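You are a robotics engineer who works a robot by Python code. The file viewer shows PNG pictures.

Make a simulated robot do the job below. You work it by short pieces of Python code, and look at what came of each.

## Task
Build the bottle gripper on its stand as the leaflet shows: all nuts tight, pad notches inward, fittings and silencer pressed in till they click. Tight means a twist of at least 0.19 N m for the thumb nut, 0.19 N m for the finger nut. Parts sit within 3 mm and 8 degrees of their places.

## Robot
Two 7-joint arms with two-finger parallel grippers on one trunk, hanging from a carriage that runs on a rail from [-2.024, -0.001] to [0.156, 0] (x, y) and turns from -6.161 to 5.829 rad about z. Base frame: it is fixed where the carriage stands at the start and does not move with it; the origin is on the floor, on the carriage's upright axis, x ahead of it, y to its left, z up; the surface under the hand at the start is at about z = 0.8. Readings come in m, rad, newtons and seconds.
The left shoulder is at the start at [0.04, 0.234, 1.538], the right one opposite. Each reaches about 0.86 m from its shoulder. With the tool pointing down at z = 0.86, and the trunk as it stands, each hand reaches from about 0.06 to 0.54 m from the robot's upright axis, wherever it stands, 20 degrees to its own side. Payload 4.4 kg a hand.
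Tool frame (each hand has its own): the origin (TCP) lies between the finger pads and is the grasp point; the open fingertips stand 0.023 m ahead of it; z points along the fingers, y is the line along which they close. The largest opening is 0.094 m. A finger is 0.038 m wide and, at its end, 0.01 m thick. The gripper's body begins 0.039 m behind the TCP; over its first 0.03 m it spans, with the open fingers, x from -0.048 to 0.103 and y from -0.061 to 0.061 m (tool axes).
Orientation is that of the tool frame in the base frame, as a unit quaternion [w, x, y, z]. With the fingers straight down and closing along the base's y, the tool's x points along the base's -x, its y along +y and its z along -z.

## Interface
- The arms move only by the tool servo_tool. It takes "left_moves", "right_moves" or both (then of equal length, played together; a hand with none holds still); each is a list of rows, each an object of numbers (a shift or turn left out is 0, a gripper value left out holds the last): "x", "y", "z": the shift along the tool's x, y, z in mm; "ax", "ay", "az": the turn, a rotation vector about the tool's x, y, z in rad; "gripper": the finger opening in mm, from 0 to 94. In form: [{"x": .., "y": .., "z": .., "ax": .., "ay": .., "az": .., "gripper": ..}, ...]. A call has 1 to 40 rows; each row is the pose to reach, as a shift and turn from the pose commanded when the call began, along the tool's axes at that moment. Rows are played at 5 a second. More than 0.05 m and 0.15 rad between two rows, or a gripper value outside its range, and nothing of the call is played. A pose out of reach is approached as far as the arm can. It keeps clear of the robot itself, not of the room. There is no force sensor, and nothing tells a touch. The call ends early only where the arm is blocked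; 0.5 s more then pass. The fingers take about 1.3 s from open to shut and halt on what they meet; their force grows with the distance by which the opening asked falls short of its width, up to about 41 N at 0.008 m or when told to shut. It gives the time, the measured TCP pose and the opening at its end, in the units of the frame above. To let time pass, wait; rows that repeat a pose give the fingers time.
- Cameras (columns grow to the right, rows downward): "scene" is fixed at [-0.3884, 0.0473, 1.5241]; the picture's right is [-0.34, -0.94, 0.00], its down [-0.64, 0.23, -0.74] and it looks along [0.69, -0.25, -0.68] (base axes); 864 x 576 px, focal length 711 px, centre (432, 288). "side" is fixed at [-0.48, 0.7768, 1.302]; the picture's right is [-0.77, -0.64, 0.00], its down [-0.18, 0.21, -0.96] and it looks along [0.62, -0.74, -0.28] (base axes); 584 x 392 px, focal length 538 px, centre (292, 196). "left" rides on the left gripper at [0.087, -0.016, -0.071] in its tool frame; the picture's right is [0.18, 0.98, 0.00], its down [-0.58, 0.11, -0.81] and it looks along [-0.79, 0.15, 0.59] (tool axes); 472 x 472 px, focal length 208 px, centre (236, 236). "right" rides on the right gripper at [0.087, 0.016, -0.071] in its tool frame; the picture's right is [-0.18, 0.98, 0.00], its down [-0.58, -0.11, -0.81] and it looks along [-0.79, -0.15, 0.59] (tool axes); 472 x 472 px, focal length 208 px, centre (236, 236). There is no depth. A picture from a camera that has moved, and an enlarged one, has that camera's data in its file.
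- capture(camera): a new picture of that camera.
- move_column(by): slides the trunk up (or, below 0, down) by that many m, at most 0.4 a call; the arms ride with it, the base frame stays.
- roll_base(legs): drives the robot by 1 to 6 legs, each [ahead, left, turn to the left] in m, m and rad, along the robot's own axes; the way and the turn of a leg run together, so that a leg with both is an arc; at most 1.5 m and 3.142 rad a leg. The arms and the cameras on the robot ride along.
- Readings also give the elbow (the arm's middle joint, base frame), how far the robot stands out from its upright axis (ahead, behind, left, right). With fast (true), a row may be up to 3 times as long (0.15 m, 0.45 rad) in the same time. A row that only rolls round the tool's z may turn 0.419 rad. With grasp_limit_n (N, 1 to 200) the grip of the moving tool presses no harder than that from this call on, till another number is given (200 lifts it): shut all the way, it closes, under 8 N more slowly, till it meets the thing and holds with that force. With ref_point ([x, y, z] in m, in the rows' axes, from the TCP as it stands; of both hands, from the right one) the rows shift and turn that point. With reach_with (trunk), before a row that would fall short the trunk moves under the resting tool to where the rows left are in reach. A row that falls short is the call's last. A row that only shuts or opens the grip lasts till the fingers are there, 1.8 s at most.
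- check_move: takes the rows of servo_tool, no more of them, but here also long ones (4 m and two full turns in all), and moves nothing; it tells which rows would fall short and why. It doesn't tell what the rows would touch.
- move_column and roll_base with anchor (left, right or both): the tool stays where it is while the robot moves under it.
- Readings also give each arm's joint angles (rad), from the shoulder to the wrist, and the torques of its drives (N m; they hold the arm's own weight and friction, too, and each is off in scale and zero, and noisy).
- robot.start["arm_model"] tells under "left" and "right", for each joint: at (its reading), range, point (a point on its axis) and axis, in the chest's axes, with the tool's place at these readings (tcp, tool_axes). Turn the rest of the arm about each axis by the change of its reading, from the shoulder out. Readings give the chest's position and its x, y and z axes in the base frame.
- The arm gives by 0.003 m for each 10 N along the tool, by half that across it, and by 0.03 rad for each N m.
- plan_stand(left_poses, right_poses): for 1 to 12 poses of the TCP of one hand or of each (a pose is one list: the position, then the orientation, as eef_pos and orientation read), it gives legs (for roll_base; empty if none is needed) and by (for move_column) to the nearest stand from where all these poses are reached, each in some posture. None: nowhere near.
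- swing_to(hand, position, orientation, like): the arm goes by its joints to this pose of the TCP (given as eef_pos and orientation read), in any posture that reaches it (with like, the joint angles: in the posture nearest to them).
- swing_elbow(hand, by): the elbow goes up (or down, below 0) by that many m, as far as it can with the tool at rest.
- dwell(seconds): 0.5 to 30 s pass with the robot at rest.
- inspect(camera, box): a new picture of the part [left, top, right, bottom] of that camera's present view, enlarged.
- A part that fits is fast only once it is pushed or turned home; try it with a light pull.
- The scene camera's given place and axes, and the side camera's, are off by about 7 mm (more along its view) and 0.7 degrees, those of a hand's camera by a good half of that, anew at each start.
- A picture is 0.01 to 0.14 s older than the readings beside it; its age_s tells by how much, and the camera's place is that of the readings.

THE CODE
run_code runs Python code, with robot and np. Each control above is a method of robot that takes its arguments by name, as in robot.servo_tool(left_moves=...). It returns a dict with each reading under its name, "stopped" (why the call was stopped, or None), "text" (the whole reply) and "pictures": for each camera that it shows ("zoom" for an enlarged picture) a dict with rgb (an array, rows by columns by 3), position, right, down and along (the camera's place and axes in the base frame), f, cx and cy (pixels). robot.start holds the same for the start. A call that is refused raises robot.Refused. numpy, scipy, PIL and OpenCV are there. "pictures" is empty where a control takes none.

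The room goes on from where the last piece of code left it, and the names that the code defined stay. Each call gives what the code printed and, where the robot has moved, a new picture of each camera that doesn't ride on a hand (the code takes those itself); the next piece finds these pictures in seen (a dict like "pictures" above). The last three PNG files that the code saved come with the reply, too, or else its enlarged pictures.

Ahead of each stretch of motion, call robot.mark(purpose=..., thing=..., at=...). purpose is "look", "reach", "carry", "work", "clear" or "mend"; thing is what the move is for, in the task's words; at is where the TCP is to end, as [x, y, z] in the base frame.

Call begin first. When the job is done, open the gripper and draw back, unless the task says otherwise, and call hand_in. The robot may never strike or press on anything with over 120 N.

Request:
begin()

```text
The code runs in /workdir/runs/start0.
time_s: 0.0
left_eef_pos: [0.3733, -0.0689, 1.1036]
left_orientation: [-0.001, 0.0, 1.0, -0.001]
left_gripper_width: 0.094
left_joint angles: [0.286, -0.106, -0.826, 1.63, 0.147, -1.899, 0.869]
left_joint torques: [12.25, -9.52, 1.45, 8.32, 0.14, 0.0, 0.13]
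left_elbow: [0.1635, 0.1744, 1.1896]
right_eef_pos: [0.294, -0.44, 1.1217]
right_orientation: [0.001, 0.0, 1.0, 0.0]
right_gripper_width: 0.0936
right_joint angles: [-0.332, 0.599, 0.248, 2.072, 0.656, -1.785, 0.094]
right_joint torques: [4.2, 10.73, 6.56, 6.57, 0.2, -0.08, -0.1]
right_elbow: [-0.0286, -0.4523, 1.24]
trunk travel left (down, up): [-0.675, 0.095]
robot x, y, heading: [-0.0018, 0.0023, -0.003]
stands out: [0.428, 0.094, 0.297, 0.523]
chest position: [0.0008, -0.0009, 1.5384]
chest axes: [[1.0, 0.0, 0.0], [0.0, 1.0, 0.0], [0.0, 0.0, 1.0]]
at 0 s; pictures: scene, side
```

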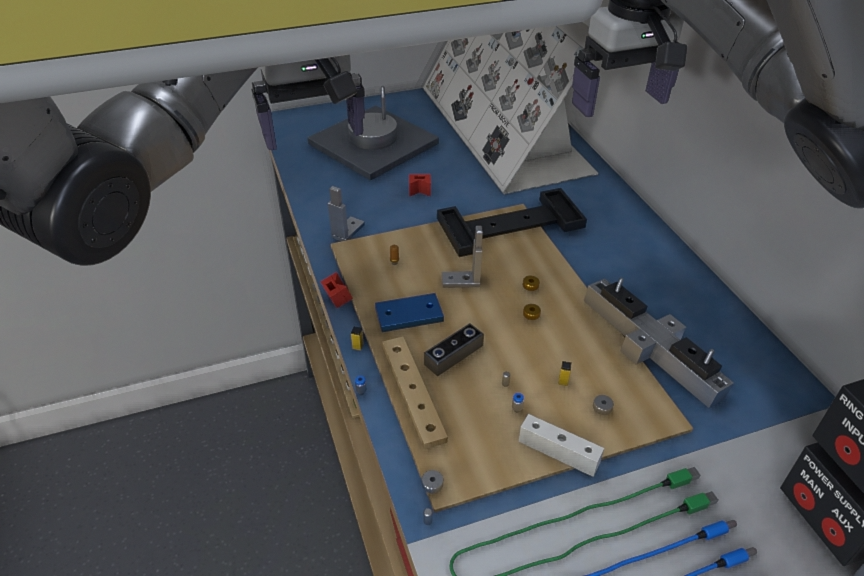

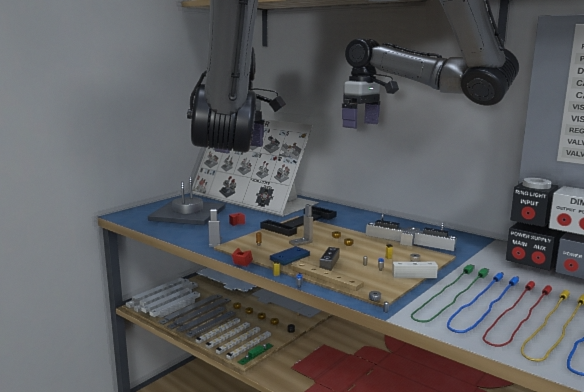

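```python
import numpy as np, json
from PIL import Image
print(robot.start.keys())
print(json.dumps(robot.start["arm_model"], default=lambda o: np.array(o).tolist()))
def save(p,name):
    Image.fromarray(np.asarray(p['rgb']).astype(np.uint8)).save(name)
L=robot.capture(camera='left'); R=robot.capture(camera='right')
print(L.keys()); print(L['text'])
pl=L['pictures']['left']; pr=R['pictures']['right']
for p in (pl,pr): print({k:v for k,v in p.items() if k!='rgb'})
save(pl,'l0.png'); save(pr,'r0.png')
z=robot.inspect(camera='scene',box=[410,20,610,200])
print({k:v for k,v in z['pictures']['zoom'].items() if k!='rgb'}, z['pictures']['zoom']['rgb'].shape)
save(z['pictures']['zoom'],'z0.png')
```

```text
dict_keys(['stopped', 'text', 'time_s', 'left_eef_pos', 'left_orientation', 'left_gripper_width', 'left_joint angles', 'left_joint torques', 'left_elbow', 'right_eef_pos', 'right_orientation', 'right_gripper_width', 'right_joint angles', 'right_joint torques', 'right_elbow', 'trunk travel left (down, up)', 'robot x, y, heading', 'stands out', 'chest position', 'chest axes', 'pictures', 'arm_model'])
{"left": {"at": [0.28658, -0.10629, -0.82589, 1.63049, 0.14731, -1.89962, 0.87005], "range": [[-1.15192, 2.96706], [-0.40143, 2.56563], [-2.56563, 2.56563], [0.03491, 2.51327], [-2.86234, 2.86234], [-2.00713, 2.00713], [-3.00197, 3.00197]], "point": [[0.04, 0.1614, 0.0], [0.04, 0.2344, 0.0], [0.0716, 0.2224, -0.1071], [0.1649, 0.1717, -0.3488], [0.2384, 0.0917, -0.3445], [0.3735, -0.0684, -0.273], [0.3735, -0.0684, -0.328]], "axis": [[0.0, -1.0, 0.0], [0.9592, 0.0, 0.2827], [-0.2811, 0.1061, 0.9538], [-0.7255, -0.674, -0.1388], [-0.6102, 0.7234, -0.3229], [-0.7644, -0.6448, 0.0], [0.0, 0.0001, 1.0]], "slides": [false, false, false, false, false, false, false], "tcp": [0.3735, -0.0684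, -0.435], "tool_axes": [[-1.0, 0.0001, 0.0], [0.0001, 1.0, -0.0001], [0.0, -0.0001, -1.0]]}, "right": {"at": [-0.33126, 0.59812, 0.24836, 2.07171, 0.65624, -1.78617, 0.09477], "range": [[-1.15192, 2.96706], [-0.40143, 2.56563], [-2.56563, 2.56563], [0.03491, 2.51327], [-2.86234, 2.86234], [-2.00713, 2.00713], [-3.00197, 3.00197]], "point": [[0.04, -0.1614, 0.0], [0.04, -0.2343, 0.0], [0.0098, -0.2976, -0.0878], [-0.0306, -0.4516, -0.2984], [0.0778, -0.4605, -0.3004], [0.293, -0.44, -0.2531], [0.293, -0.44, -0.3081]], "axis": [[0.0, -1.0, 0.0], [-0.9456, 0.0, 0.3253], [-0.2688, -0.5631, -0.7814], [-0.0549, -0.801, 0.5961], [0.9726, 0.0923, 0.2135], [0.0945, -0.9955, 0.0], [-0.0002, 0.0, -1.0]], "slides": [false, false, false, false, false, false, false], "tcp": [0.293, -0.44, -0.4151], "tool_axes": [[-1.0, 0.0002, 0.0002], [0.0002, 1.0, 0.0], [-0.0002, 0.0, -1.0]]}}
dict_keys(['stopped', 'text', 'taken', 'pictures'])
taken
{'position': array([ 0.287 , -0.0847,  1.1745]), 'right': array([-1.832e-01,  9.830e-01,  2.000e-04]), 'down': array([0.5819, 0.1083, 0.806 ]), 'along': array([ 0.7923,  0.1479, -0.5919]), 'f': 207.8, 'cx': 236.0, 'cy': 236.0, 'age_s': 0.092}
{'position': array([ 0.206 , -0.4239,  1.1938]), 'right': array([ 0.1836,  0.983 , -0.0013]), 'down': array([ 0.5812, -0.1074,  0.8066]), 'along': array([ 0.7928, -0.1489, -0.5912]), 'f': 207.8, 'cx': 236.0, 'cy': 236.0, 'age_s': 0.102}
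{'position': array([-0.3884,  0.0473,  1.5241]), 'right': array([-0.3398, -0.9405,  0.    ]), 'down': array([-0.636 ,  0.2298, -0.7367]), 'along': array([ 0.6928, -0.2503, -0.6762]), 'f': 2275.3, 'cx': 182.4, 'cy': 857.6, 'age_s': 0.094} (576, 864, 3)
at 0 s; pictures: l0.png, r0.png, z0.png
```

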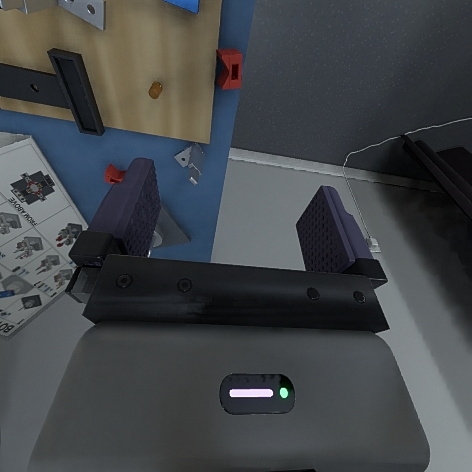

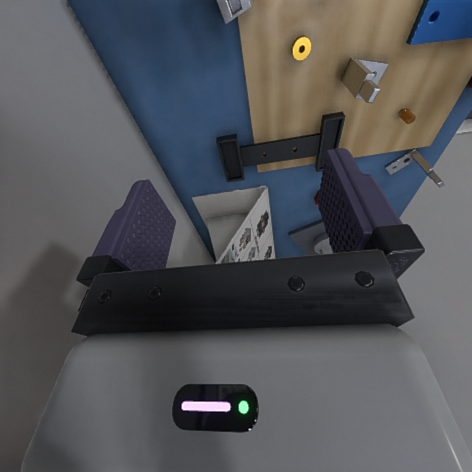

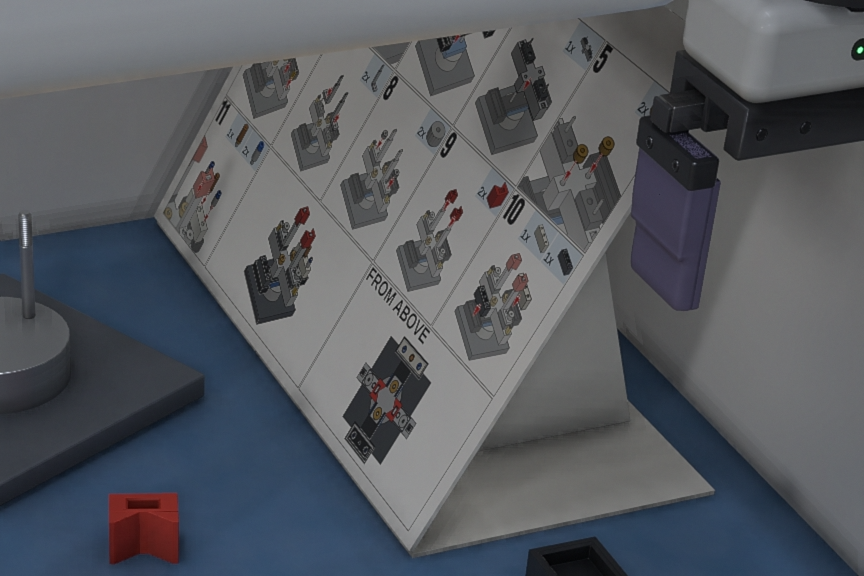

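```python
def zoom(cam,box,name=None):
    z=robot.inspect(camera=cam,box=[int(b) for b in box])['pictures']['zoom']
    if name: save(z,name)
    return z
z1=zoom('side',[185,115,325,220],'z1.png'); print(z1['rgb'].shape, z1['f'])
z2=zoom('left',[0,130,130,345],'z2.png'); print(z2['rgb'].shape,z2['f'])
```

```text
(392, 584, 3) 2010.4
(472, 472, 3) 456.1
at 0 s; pictures: z1.png, z2.png
```

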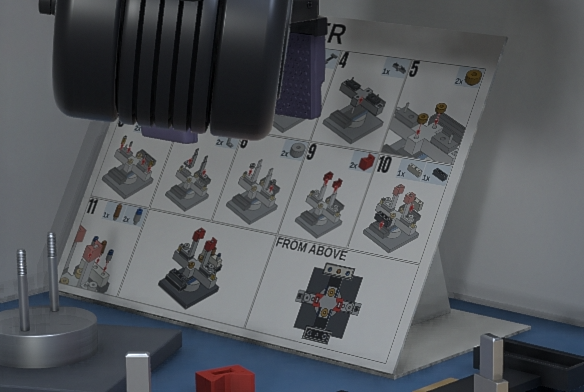

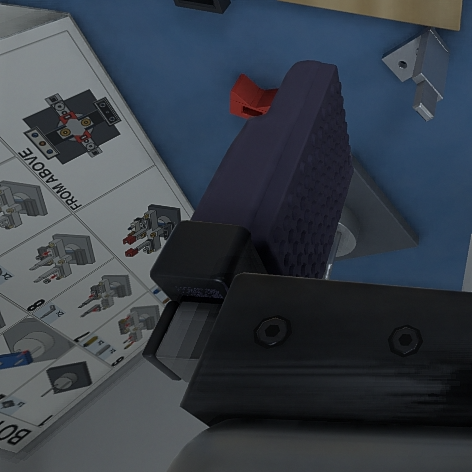

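```python
import cv2
def mosaic(cam,box,scale=6,name=None):
    # high res view of box by tiles
    W,H={'scene':(864,576),'side':(584,392),'left':(472,472),'right':(472,472)}[cam]
    tw,th=W/scale,H/scale
    x0,y0,x1,y1=box
    out=np.zeros((int((y1-y0)*scale),int((x1-x0)*scale),3),np.uint8)
    base=robot.capture(camera=cam)['pictures'][cam]
    twi,thi=int(np.ceil(tw)),int(np.ceil(th))
    for ty in np.arange(y0,y1,thi-4):
        for tx in np.arange(x0,x1,twi-4):
            a=min(tx,W-twi); b=min(ty,H-thi)
            z=robot.inspect(camera=cam,box=[int(a),int(b),int(a+twi),int(b+thi)])['pictures']['zoom']
            k=z['f']/base['f']
            # out px (u,v) -> base px
            s=k/scale
            M=np.array([[s,0,(x0+0.5/scale-base['cx'])*k+z['cx']-0.5],[0,s,(y0+0.5/scale-base['cy'])*k+z['cy']-0.5]])
            w=cv2.warpAffine(z['rgb'],M,(out.shape[1],out.shape[0]),flags=cv2.INTER_CUBIC|cv2.WARP_INVERSE_MAP)
            m=cv2.warpAffine(np.ones(z['rgb'].shape[:2],np.uint8)*255,M,(out.shape[1],out.shape[0]),flags=cv2.INTER_LINEAR|cv2.WARP_INVERSE_MAP)
            m=cv2.erode(m,np.ones((5,5),np.uint8))==255
            out[m]=w[m]
    p=dict(base); p['rgb']=out; p['f']=base['f']*scale; p['cx']=(base['cx']-x0)*scale; p['cy']=(base['cy']-y0)*scale
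    if name: save(p,name)
    return p
m1=mosaic('scene',[420,20,610,200],6,'m1.png')
m2=mosaic('side',[190,115,320,220],6,'m2.png')
m3=mosaic('left',[0,130,100,345],6)
Image.fromarray(m3['rgb'][::-1,::-1]).save('m3.png')
```

```text
at 0 s; pictures: m1.png, m2.png, m3.png
```

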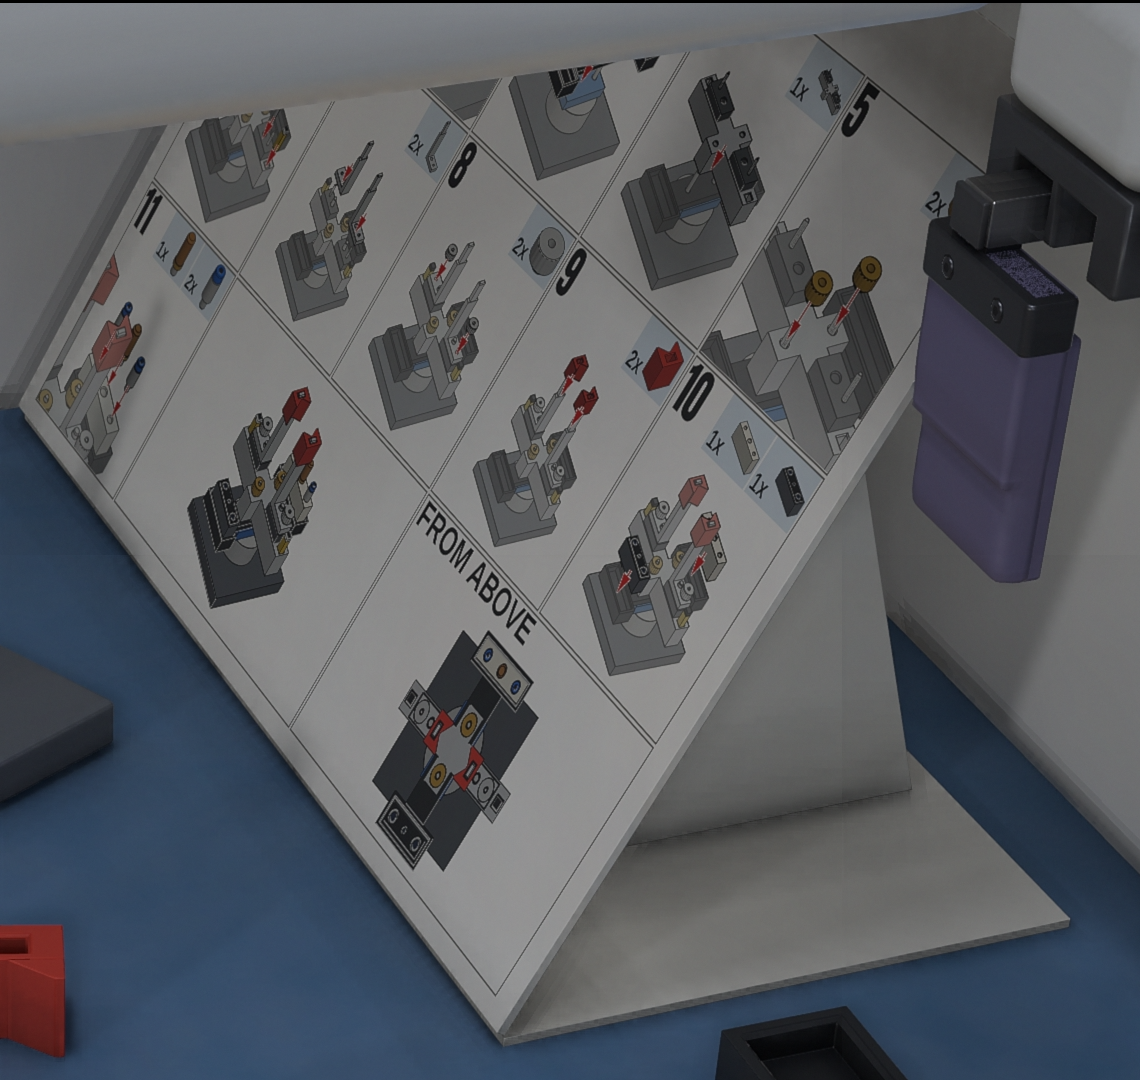

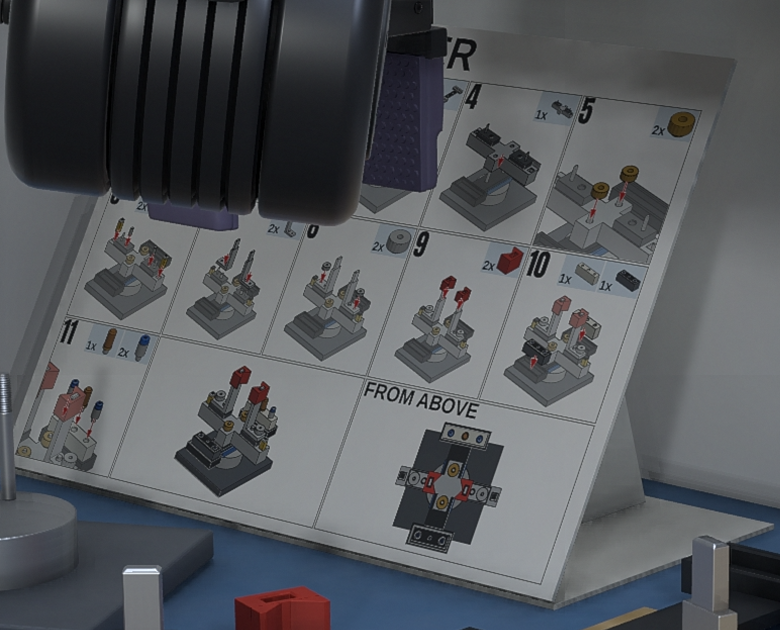

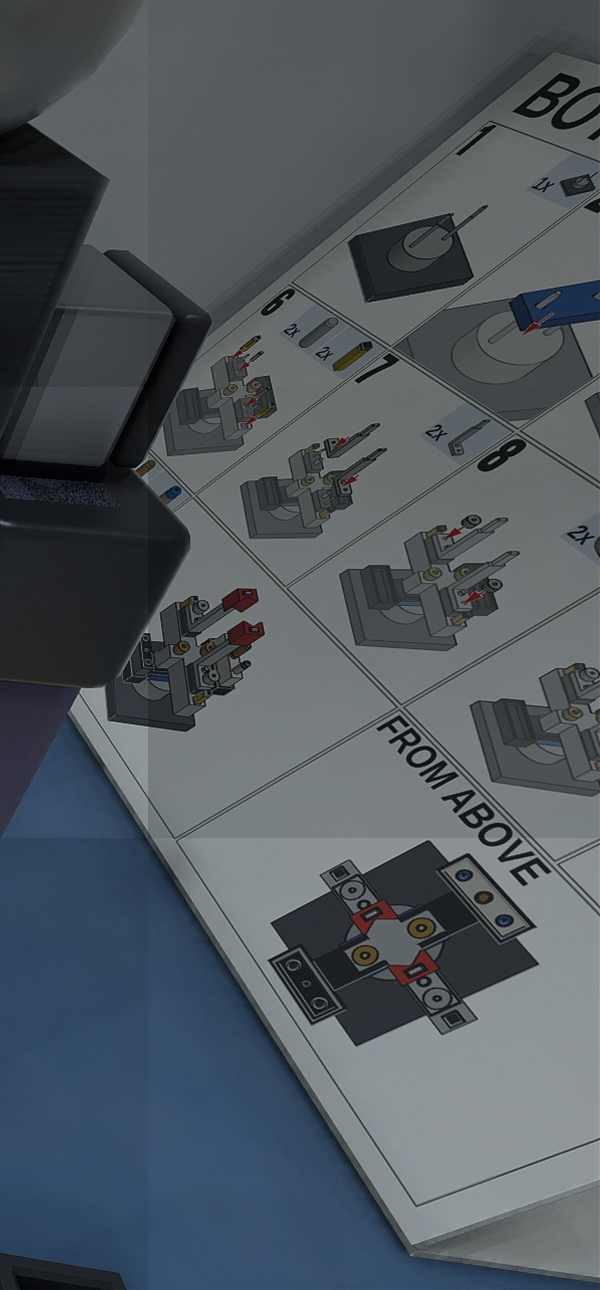

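```python
S=mosaic('scene',[290,70,750,540],6)
Image.fromarray(S['rgb']).save('S_full0.png')
def crop(p,box,name,base_box0,scale=6,k=1):
    x0,y0=base_box0
    a=p['rgb'][int((box[1]-y0)*scale):int((box[3]-y0)*scale),int((box[0]-x0)*scale):int((box[2]-x0)*scale)]
    if k!=1: a=cv2.resize(a,None,fx=k,fy=k,interpolation=cv2.INTER_CUBIC)
    Image.fromarray(a).save(name)
crop(S,[290,70,500,270],'a.png',(290,70))
crop(S,[310,240,520,440],'b.png',(290,70))
crop(S,[540,250,750,450],'c.png',(290,70))
```

```text
at 0 s; pictures: a.png, b.png, c.png
```

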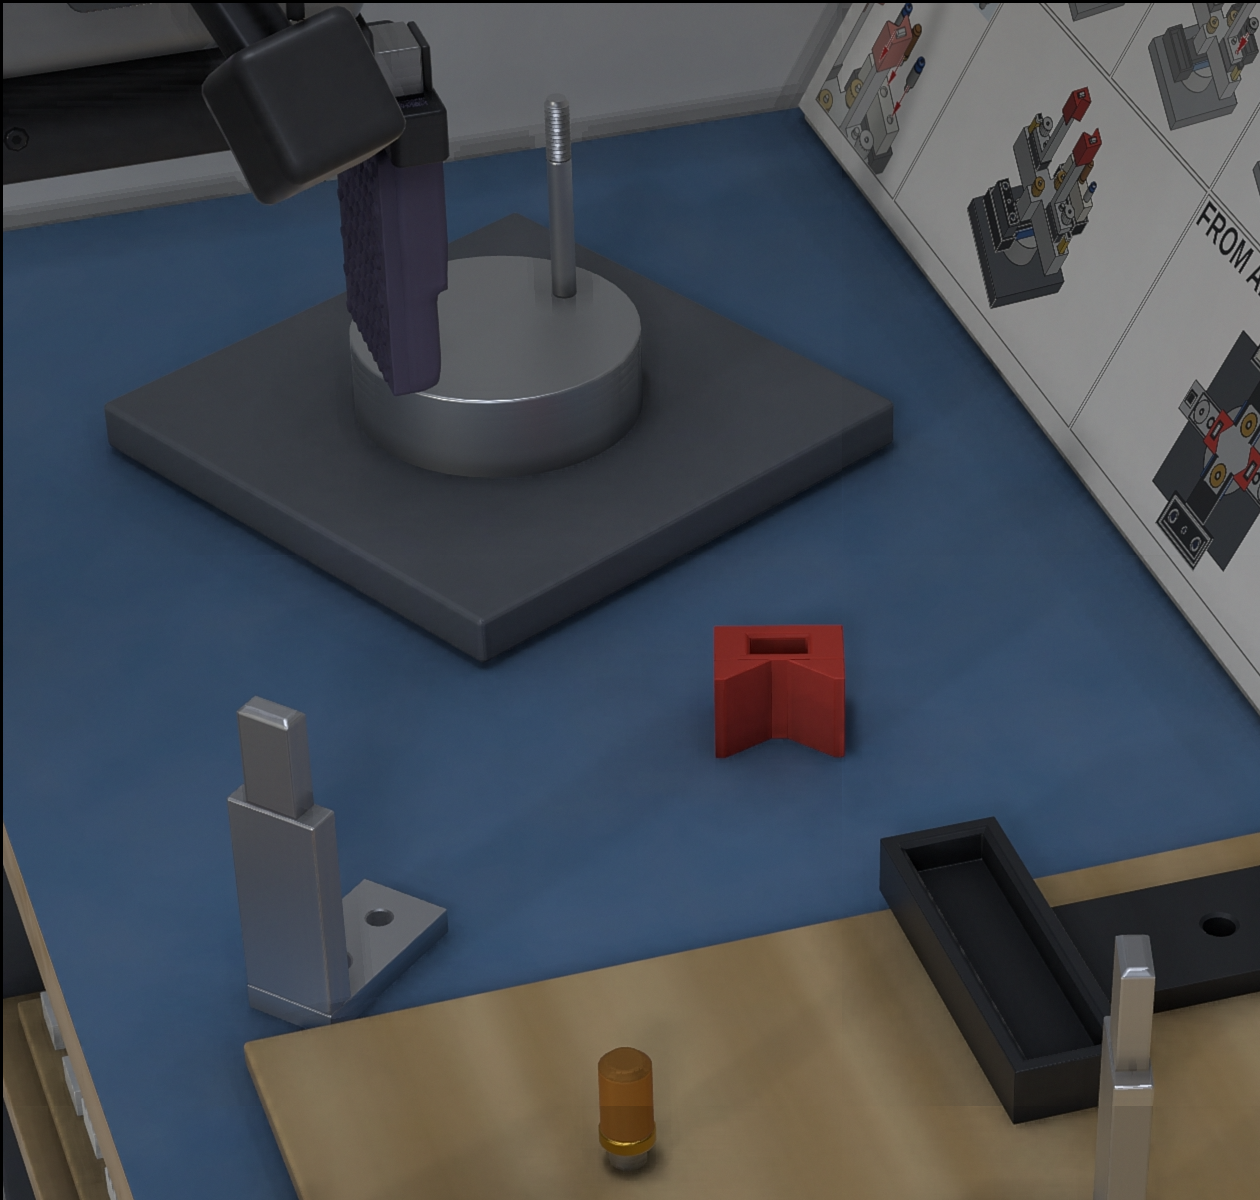

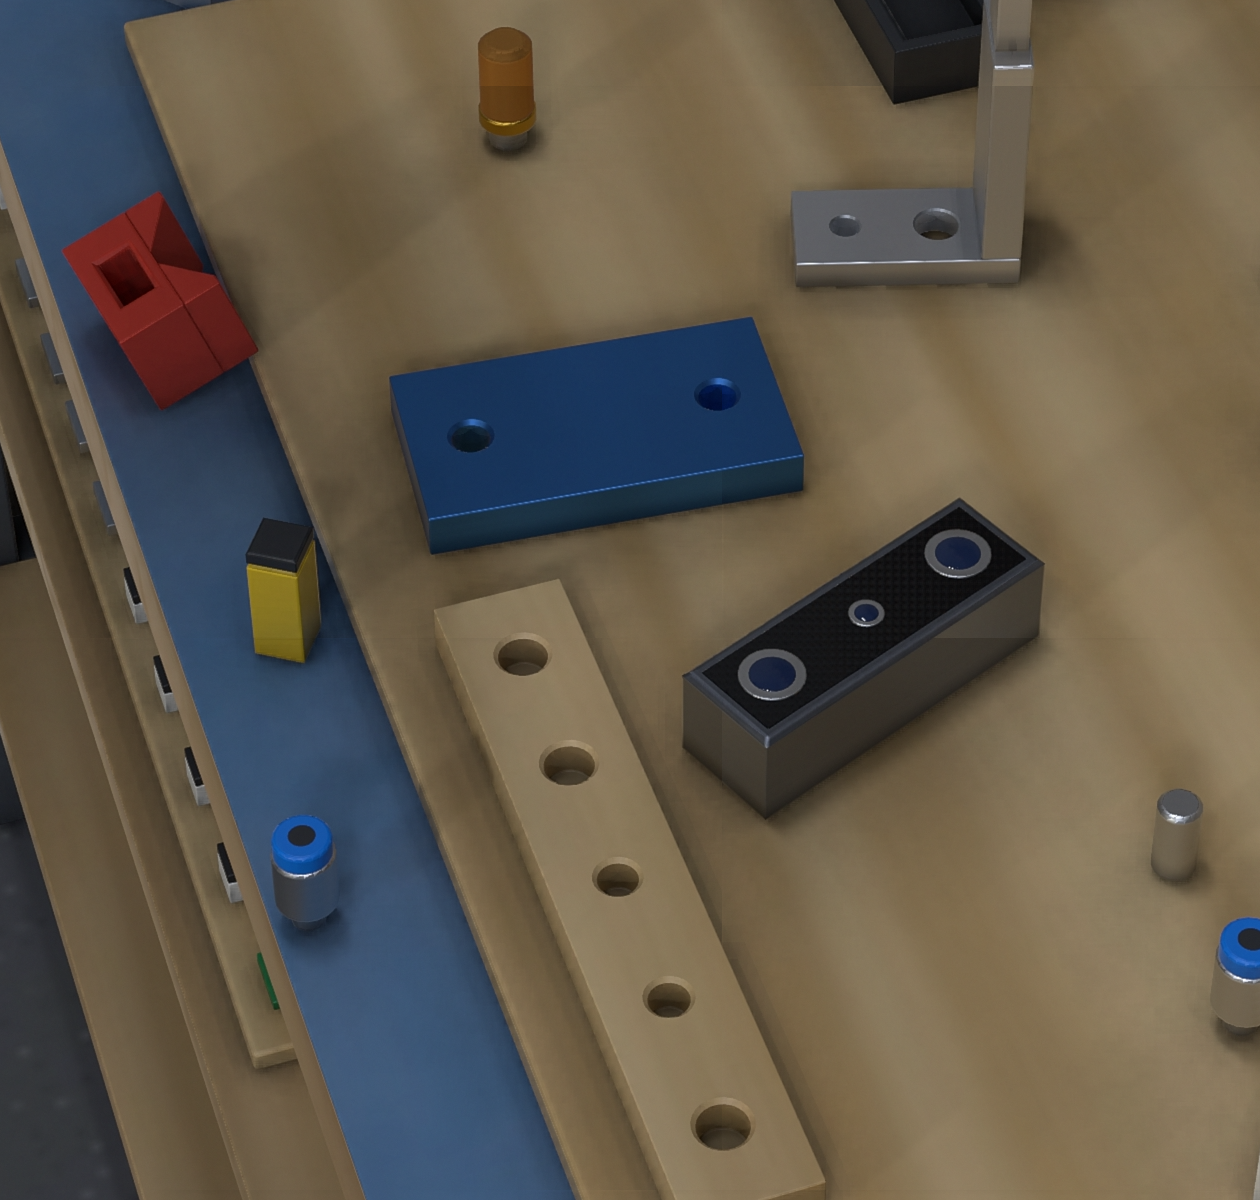

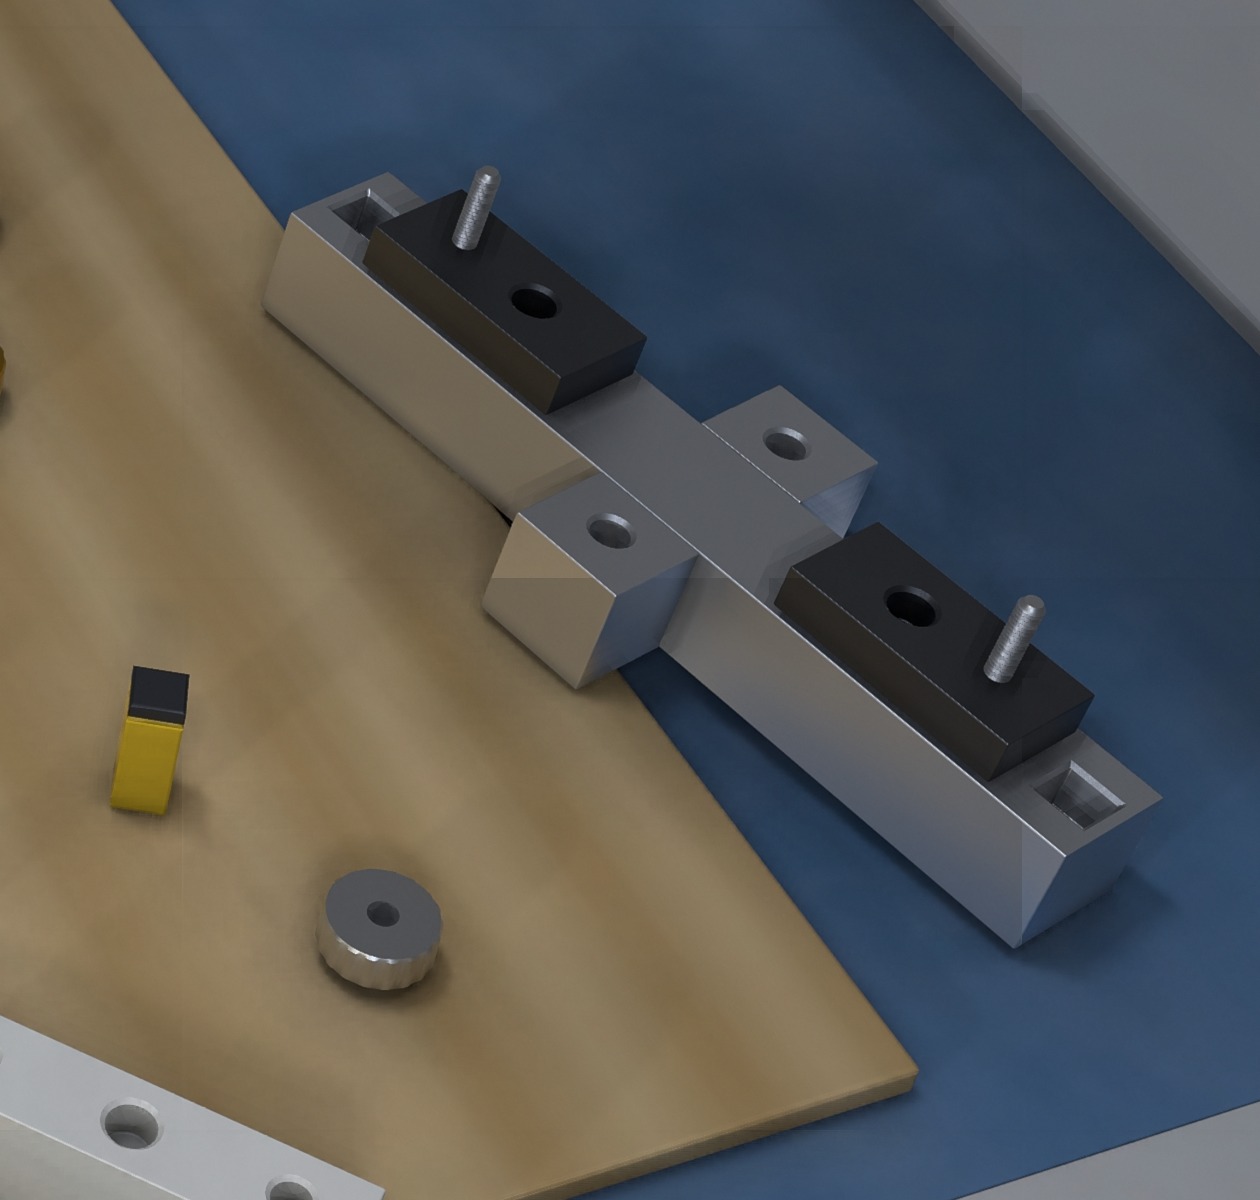

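```python
crop(S,[410,170,610,330],'a.png',(290,70))
crop(S,[400,350,630,535],'b.png',(290,70))
D=mosaic('side',[140,170,470,320],6)
Image.fromarray(D['rgb']).save('D_full0.png')
```

```text
at 0 s; pictures: a.png, b.png, D_full0.png
```

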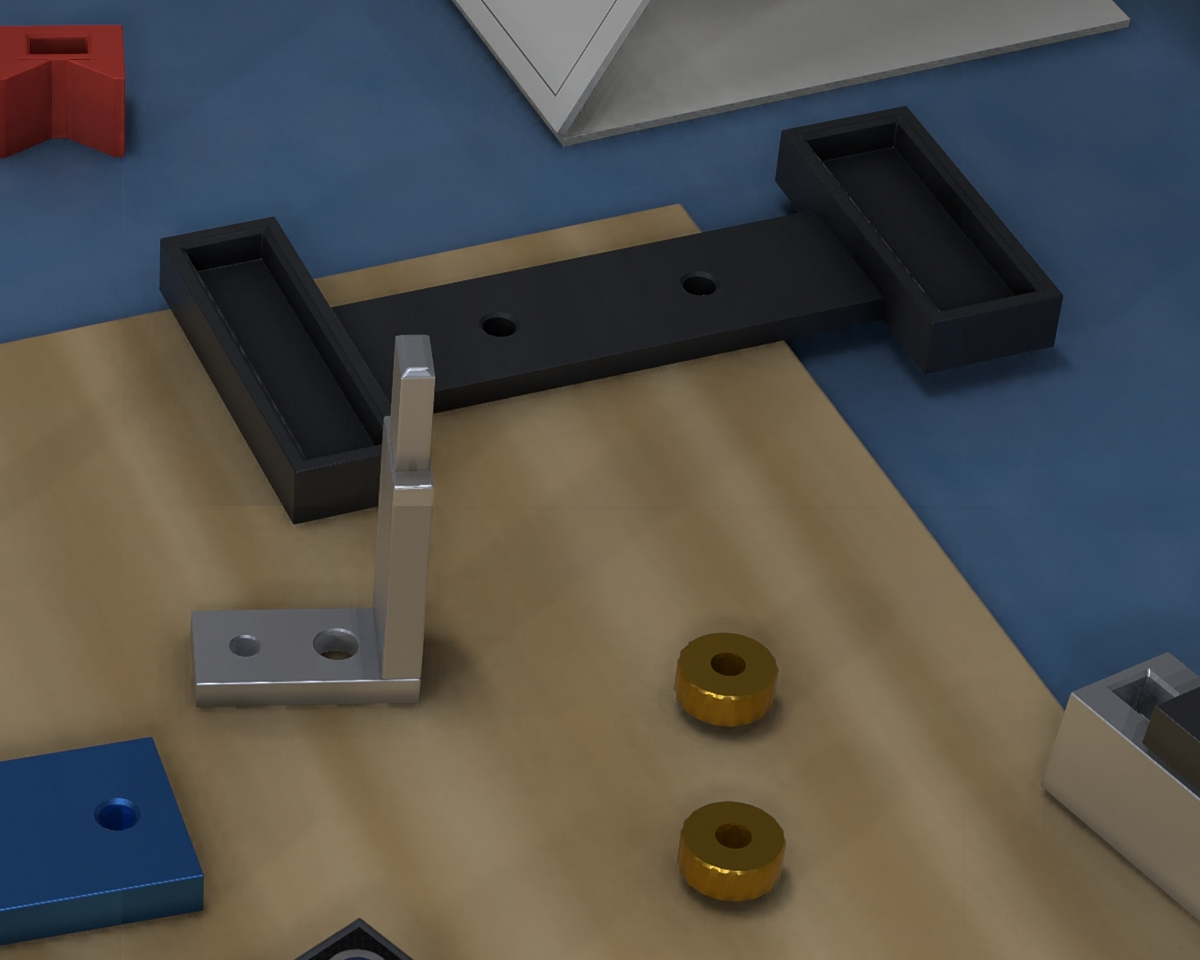

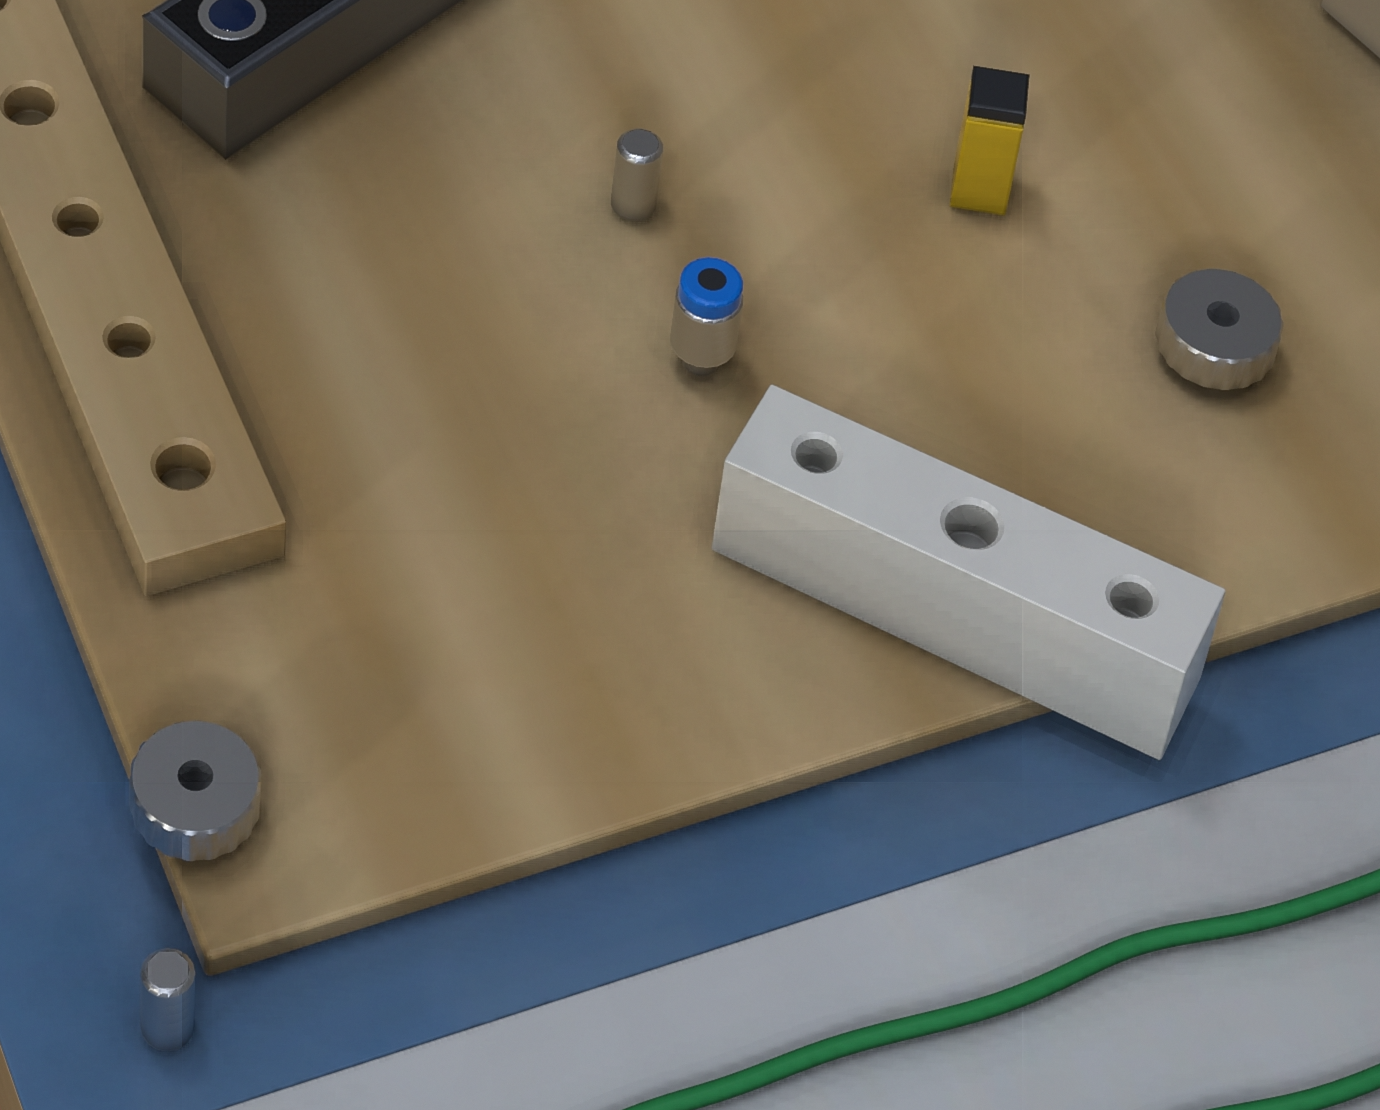

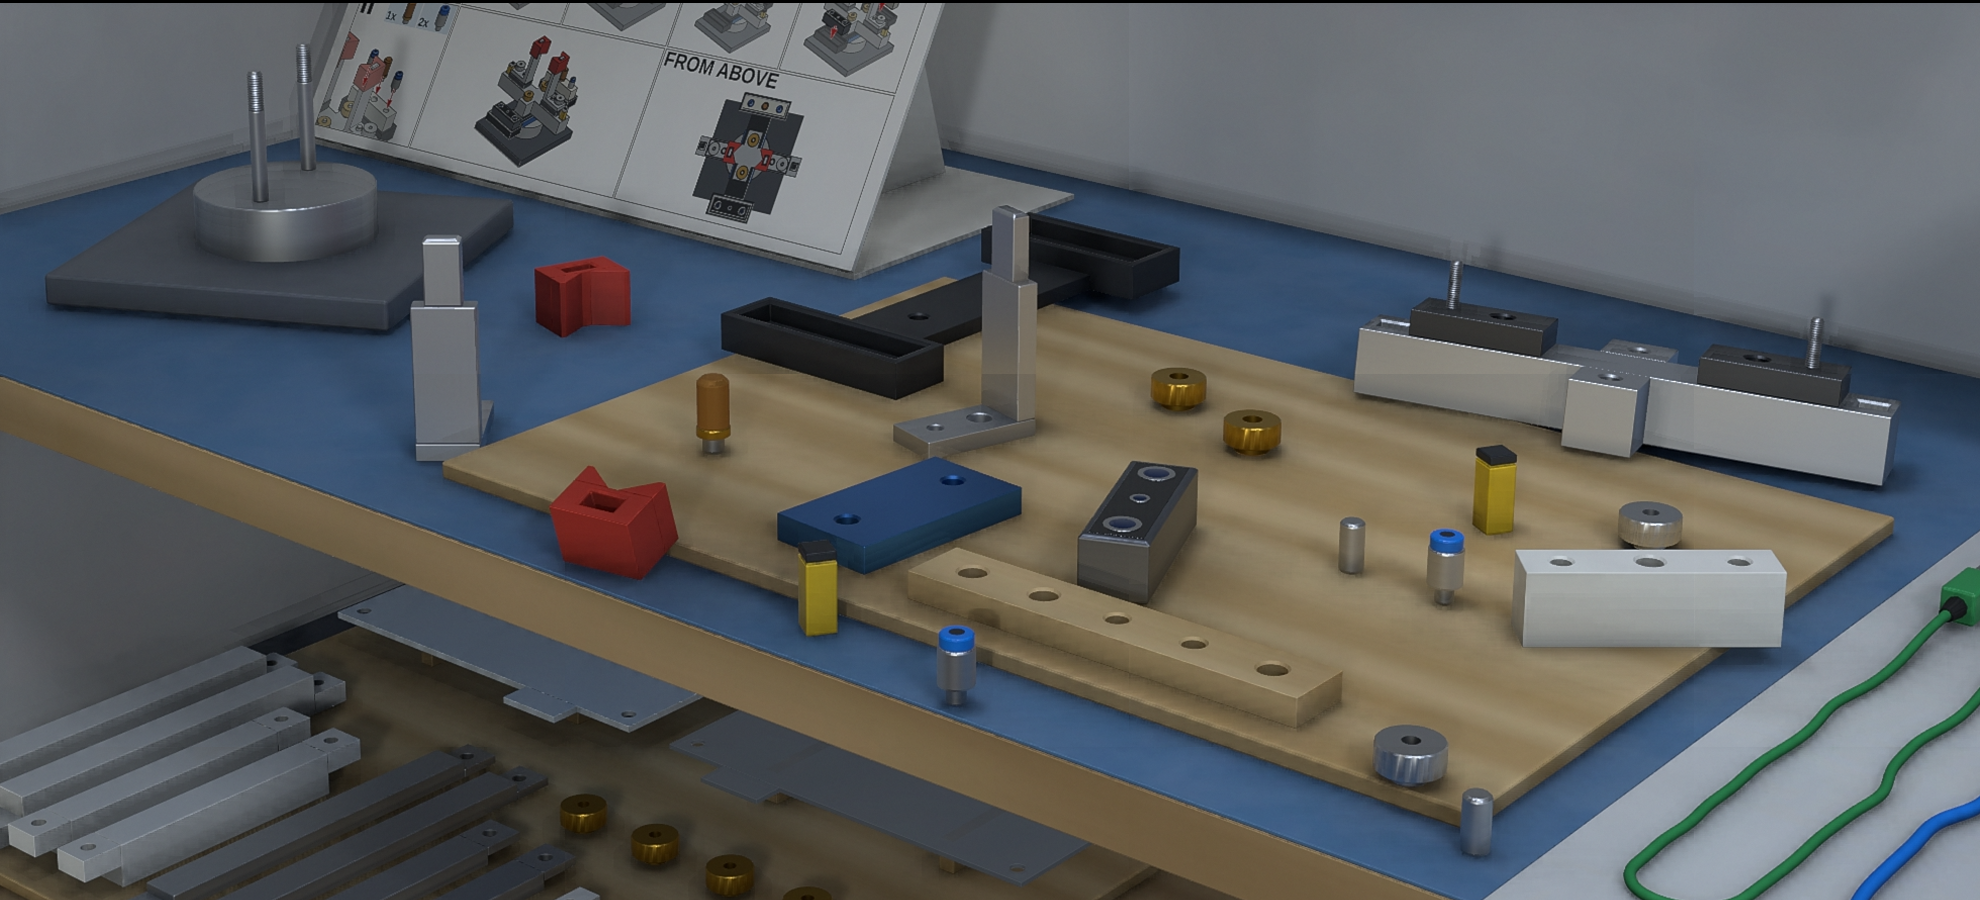

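```python
from scipy.spatial.transform import Rotation as Rot
np.set_printoptions(precision=4,suppress=True,linewidth=150)
def ray(p,u,v):
    d=np.array(p['along'])+np.array(p['right'])*(u-p['cx'])/p['f']+np.array(p['down'])*(v-p['cy'])/p['f']
    return np.array(p['position']),d/np.linalg.norm(d)
def proj(p,X):
    d=np.atleast_2d(X)-np.array(p['position'])
    z=d@p['along']
    r=np.stack([p['cx']+p['f']*(d@p['right'])/z,p['cy']+p['f']*(d@p['down'])/z],-1)
    return r[0] if np.ndim(X)==1 else r
def onz(p,u,v,z):
    o,d=ray(p,u,v); return o+d*(z-o[2])/d[2]
def tri(rays):
    A=np.zeros((3,3));b=np.zeros(3)
    for o,d in rays:
        M=np.eye(3)-np.outer(d,d);A+=M;b+=M@o
    X=np.linalg.solve(A,b)
    return X,[np.linalg.norm(np.cross(X-o,d)) for o,d in rays]
def sp(u,v,x0,y0): return (u+(x0-290)*6, v+(y0-70)*6)
pairs={
'stud_far_top':(sp(556,98,290,70),(303,46)),
'stand_cor_near':(sp(484,620,290,70),(388,300)),
'stand_cor_left':(sp(106,406,290,70),(48,276)),
'stand_cor_right':(sp(893,404,290,70),(513,201)),
'blue_h1':(sp(470,435,310,240),(847,518)),
'blue_h2':(sp(717,394,310,240),(952,480)),
'wood_h1':(sp(522,654,310,240),(972,572)),
'wood_h5':(sp(722,1124,310,240),(1272,669)),
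'nutb1':(sp(728,663,410,170),(1178,376)),
'nutb2':(sp(733,835,410,170),(1252,419)),
'nuts1':(sp(1222,314,400,350),(1650,511)),
'nuts2':(sp(195,775,400,350),(1410,740)),
'white_h1':(sp(816,452,400,350),(1561,561)),
'white_h3':(sp(1131,596,400,350),(1739,561)),
'body_h1':(sp(611,530,540,250),(1609,376)),
'body_h2':(sp(786,443,540,250),(1640,349)),
'jaw_h1':(sp(535,300,540,250),(1502,316)),
'jaw_h2':(sp(911,605,540,250),(1757,357)),
'jaw_s1':(sp(488,172,540,250),(1456,262)),
'jaw_s2':(sp(1031,602,540,250),(1816,319)),
'brk_h1':(sp(499,324,410,170),(918,316)),
'fing_h1':(sp(245,645,410,170),(934,427)),
'fing_h2':(sp(336,644,410,170),(979,417)),
'pin1':(sp(640,143,400,350),(1352,521)),
'pin2':(sp(167,968,400,350),(1477,794)),
'fit1':(sp(712,279,400,350),(1446,535)),
'fit2':(sp(301,835,310,240),(957,632)),
'sil':(sp(505,40,310,240),(712,377)),
'board_c1':(sp(245,1043,290,70),(443,464)),
'board_c2':(sp(918,1070,540,250),(1893,516)),
'leaf_c':((( 505/6+420-290)*6,(1040/6+20-70)*6),(855,272)),
}
for k,(a,b) in pairs.items():
    X,e=tri([ray(S,*a),ray(D,*b)]); print(k,X,np.round(e,4))
c=robot.check_move(left_moves=[{'x':0}]); print(c['text'])
```

```text
stud_far_top [ 0.8426 -0.2959  0.8835] [0.0007 0.0007]
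stand_cor_near [ 0.6988 -0.2242  0.7902] [0.0008 0.0008]
stand_cor_left [ 0.8668 -0.1428  0.788 ] [0.0006 0.0006]
stand_cor_right [ 0.7845 -0.3901  0.786 ] [0.0017 0.0017]
blue_h1 [ 0.3267 -0.1437  0.7984] [0.0003 0.0003]
blue_h2 [ 0.3215 -0.2052  0.7972] [0.0001 0.0001]
wood_h1 [ 0.2535 -0.1336  0.7985] [0.0006 0.0006]
wood_h5 [ 0.1124 -0.132   0.8002] [0.0009 0.0009]
nutb1 [ 0.3222 -0.3706  0.797 ] [0.001 0.001]
nutb2 [ 0.2634 -0.3436  0.7982] [0.0007 0.0007]
nuts1 [ 0.0752 -0.3534  0.8011] [0.0009 0.0009]
nuts2 [ 0.0403 -0.1088  0.8036] [0.001 0.001]
white_h1 [ 0.06   -0.249   0.8182] [0.0002 0.0002]
white_h3 [ 0.008  -0.2918  0.8183] [0. 0.]
body_h1 [ 0.1463 -0.4506  0.8154] [0.0016 0.0016]
body_h2 [ 0.1616 -0.5093  0.8087] [0.0016 0.0016]
jaw_h1 [ 0.2107 -0.4681  0.8246] [0.0016 0.0016]
jaw_h2 [ 0.0981 -0.4953  0.8231] [0.0017 0.0017]
jaw_s1 [ 0.2343 -0.4651  0.8464] [0.0014 0.0014]
jaw_s2 [ 0.0763 -0.5047  0.8432] [0.0017 0.0017]
brk_h1 [ 0.4825 -0.377   0.7889] [0.0013 0.0013]
fing_h1 [ 0.3756 -0.2594  0.7916] [0.0006 0.0006]
fing_h2 [ 0.3678 -0.2816  0.7918] [0.0007 0.0007]
pin1 [ 0.1552 -0.2536  0.8075] [0.0001 0.0001]
pin2 [ 0.0034 -0.0901  0.8029] [0.0015 0.0015]
fit1 [ 0.1099 -0.2493  0.8151] [0. 0.]
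fit2 [ 0.2096 -0.0698  0.8084] [0.0012 0.0012]
sil [ 0.4457 -0.1908  0.8181] [0.0003 0.0003]
board_c1 [ 0.5299 -0.1067  0.7819] [0.0005 0.0005]
board_c2 [ 0.0107 -0.4468  0.7863] [0.0015 0.0015]
leaf_c [ 0.5779 -0.4407  0.775 ] [0.0023 0.0023]
every row is in reach
at 0 s; pictures: scene, side
```

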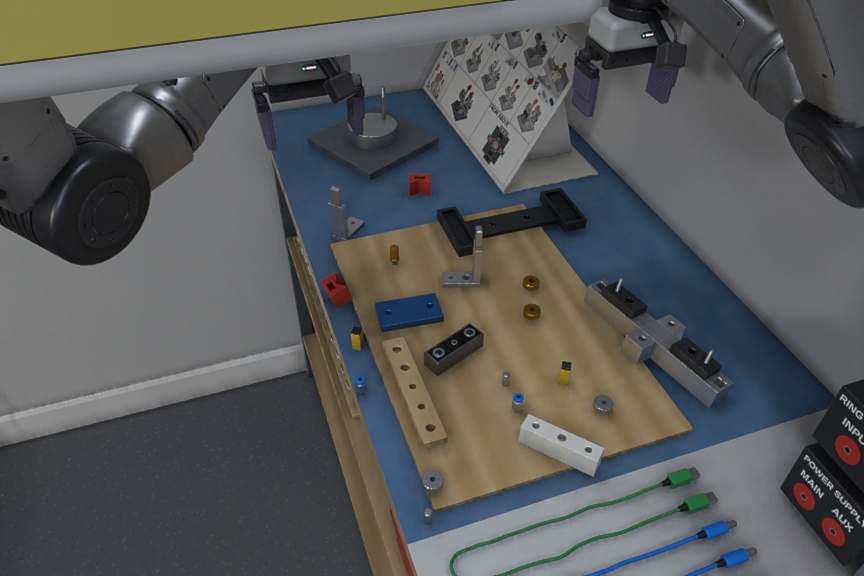

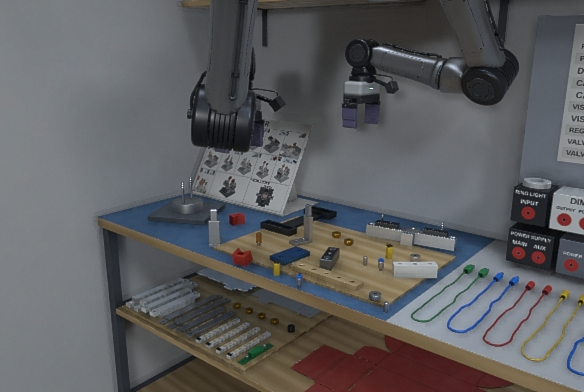

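```python
import time, os
print(os.cpu_count())
t=time.time()
L0=mosaic('left',[0,0,260,270],6)
R0=mosaic('right',[180,0,472,270],6)
print(time.time()-t)
print({k:v for k,v in L0.items() if k!='rgb'})
save(L0,'a.png'); save(R0,'b.png')
print(robot.start['text'])
print([m for m in dir(robot) if not m.startswith('_')])
```

```text
2
20.730356216430664
{'position': array([ 0.287 , -0.0847,  1.1745]), 'right': array([-0.1832,  0.983 ,  0.0002]), 'down': array([0.5819, 0.1083, 0.806 ]), 'along': array([ 0.7923,  0.1479, -0.5919]), 'f': 1246.8000000000002, 'cx': 1416.0, 'cy': 1416.0, 'age_s': 0.092}
time_s: 0.0
left_eef_pos: [0.3733, -0.0689, 1.1036]
left_orientation: [-0.001, 0.0, 1.0, -0.001]
left_gripper_width: 0.094
left_joint angles: [0.286, -0.106, -0.826, 1.63, 0.147, -1.899, 0.869]
left_joint torques: [12.25, -9.52, 1.45, 8.32, 0.14, 0.0, 0.13]
left_elbow: [0.1635, 0.1744, 1.1896]
right_eef_pos: [0.294, -0.44, 1.1217]
right_orientation: [0.001, 0.0, 1.0, 0.0]
right_gripper_width: 0.0936
right_joint angles: [-0.332, 0.599, 0.248, 2.072, 0.656, -1.785, 0.094]
right_joint torques: [4.2, 10.73, 6.56, 6.57, 0.2, -0.08, -0.1]
right_elbow: [-0.0286, -0.4523, 1.24]
trunk travel left (down, up): [-0.675, 0.095]
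robot x, y, heading: [-0.0018, 0.0023, -0.003]
stands out: [0.428, 0.094, 0.297, 0.523]
chest position: [0.0008, -0.0009, 1.5384]
chest axes: [[1.0, 0.0, 0.0], [0.0, 1.0, 0.0], [0.0, 0.0, 1.0]]
['Refused', 'start']
at 0 s; pictures: a.png, b.png
```

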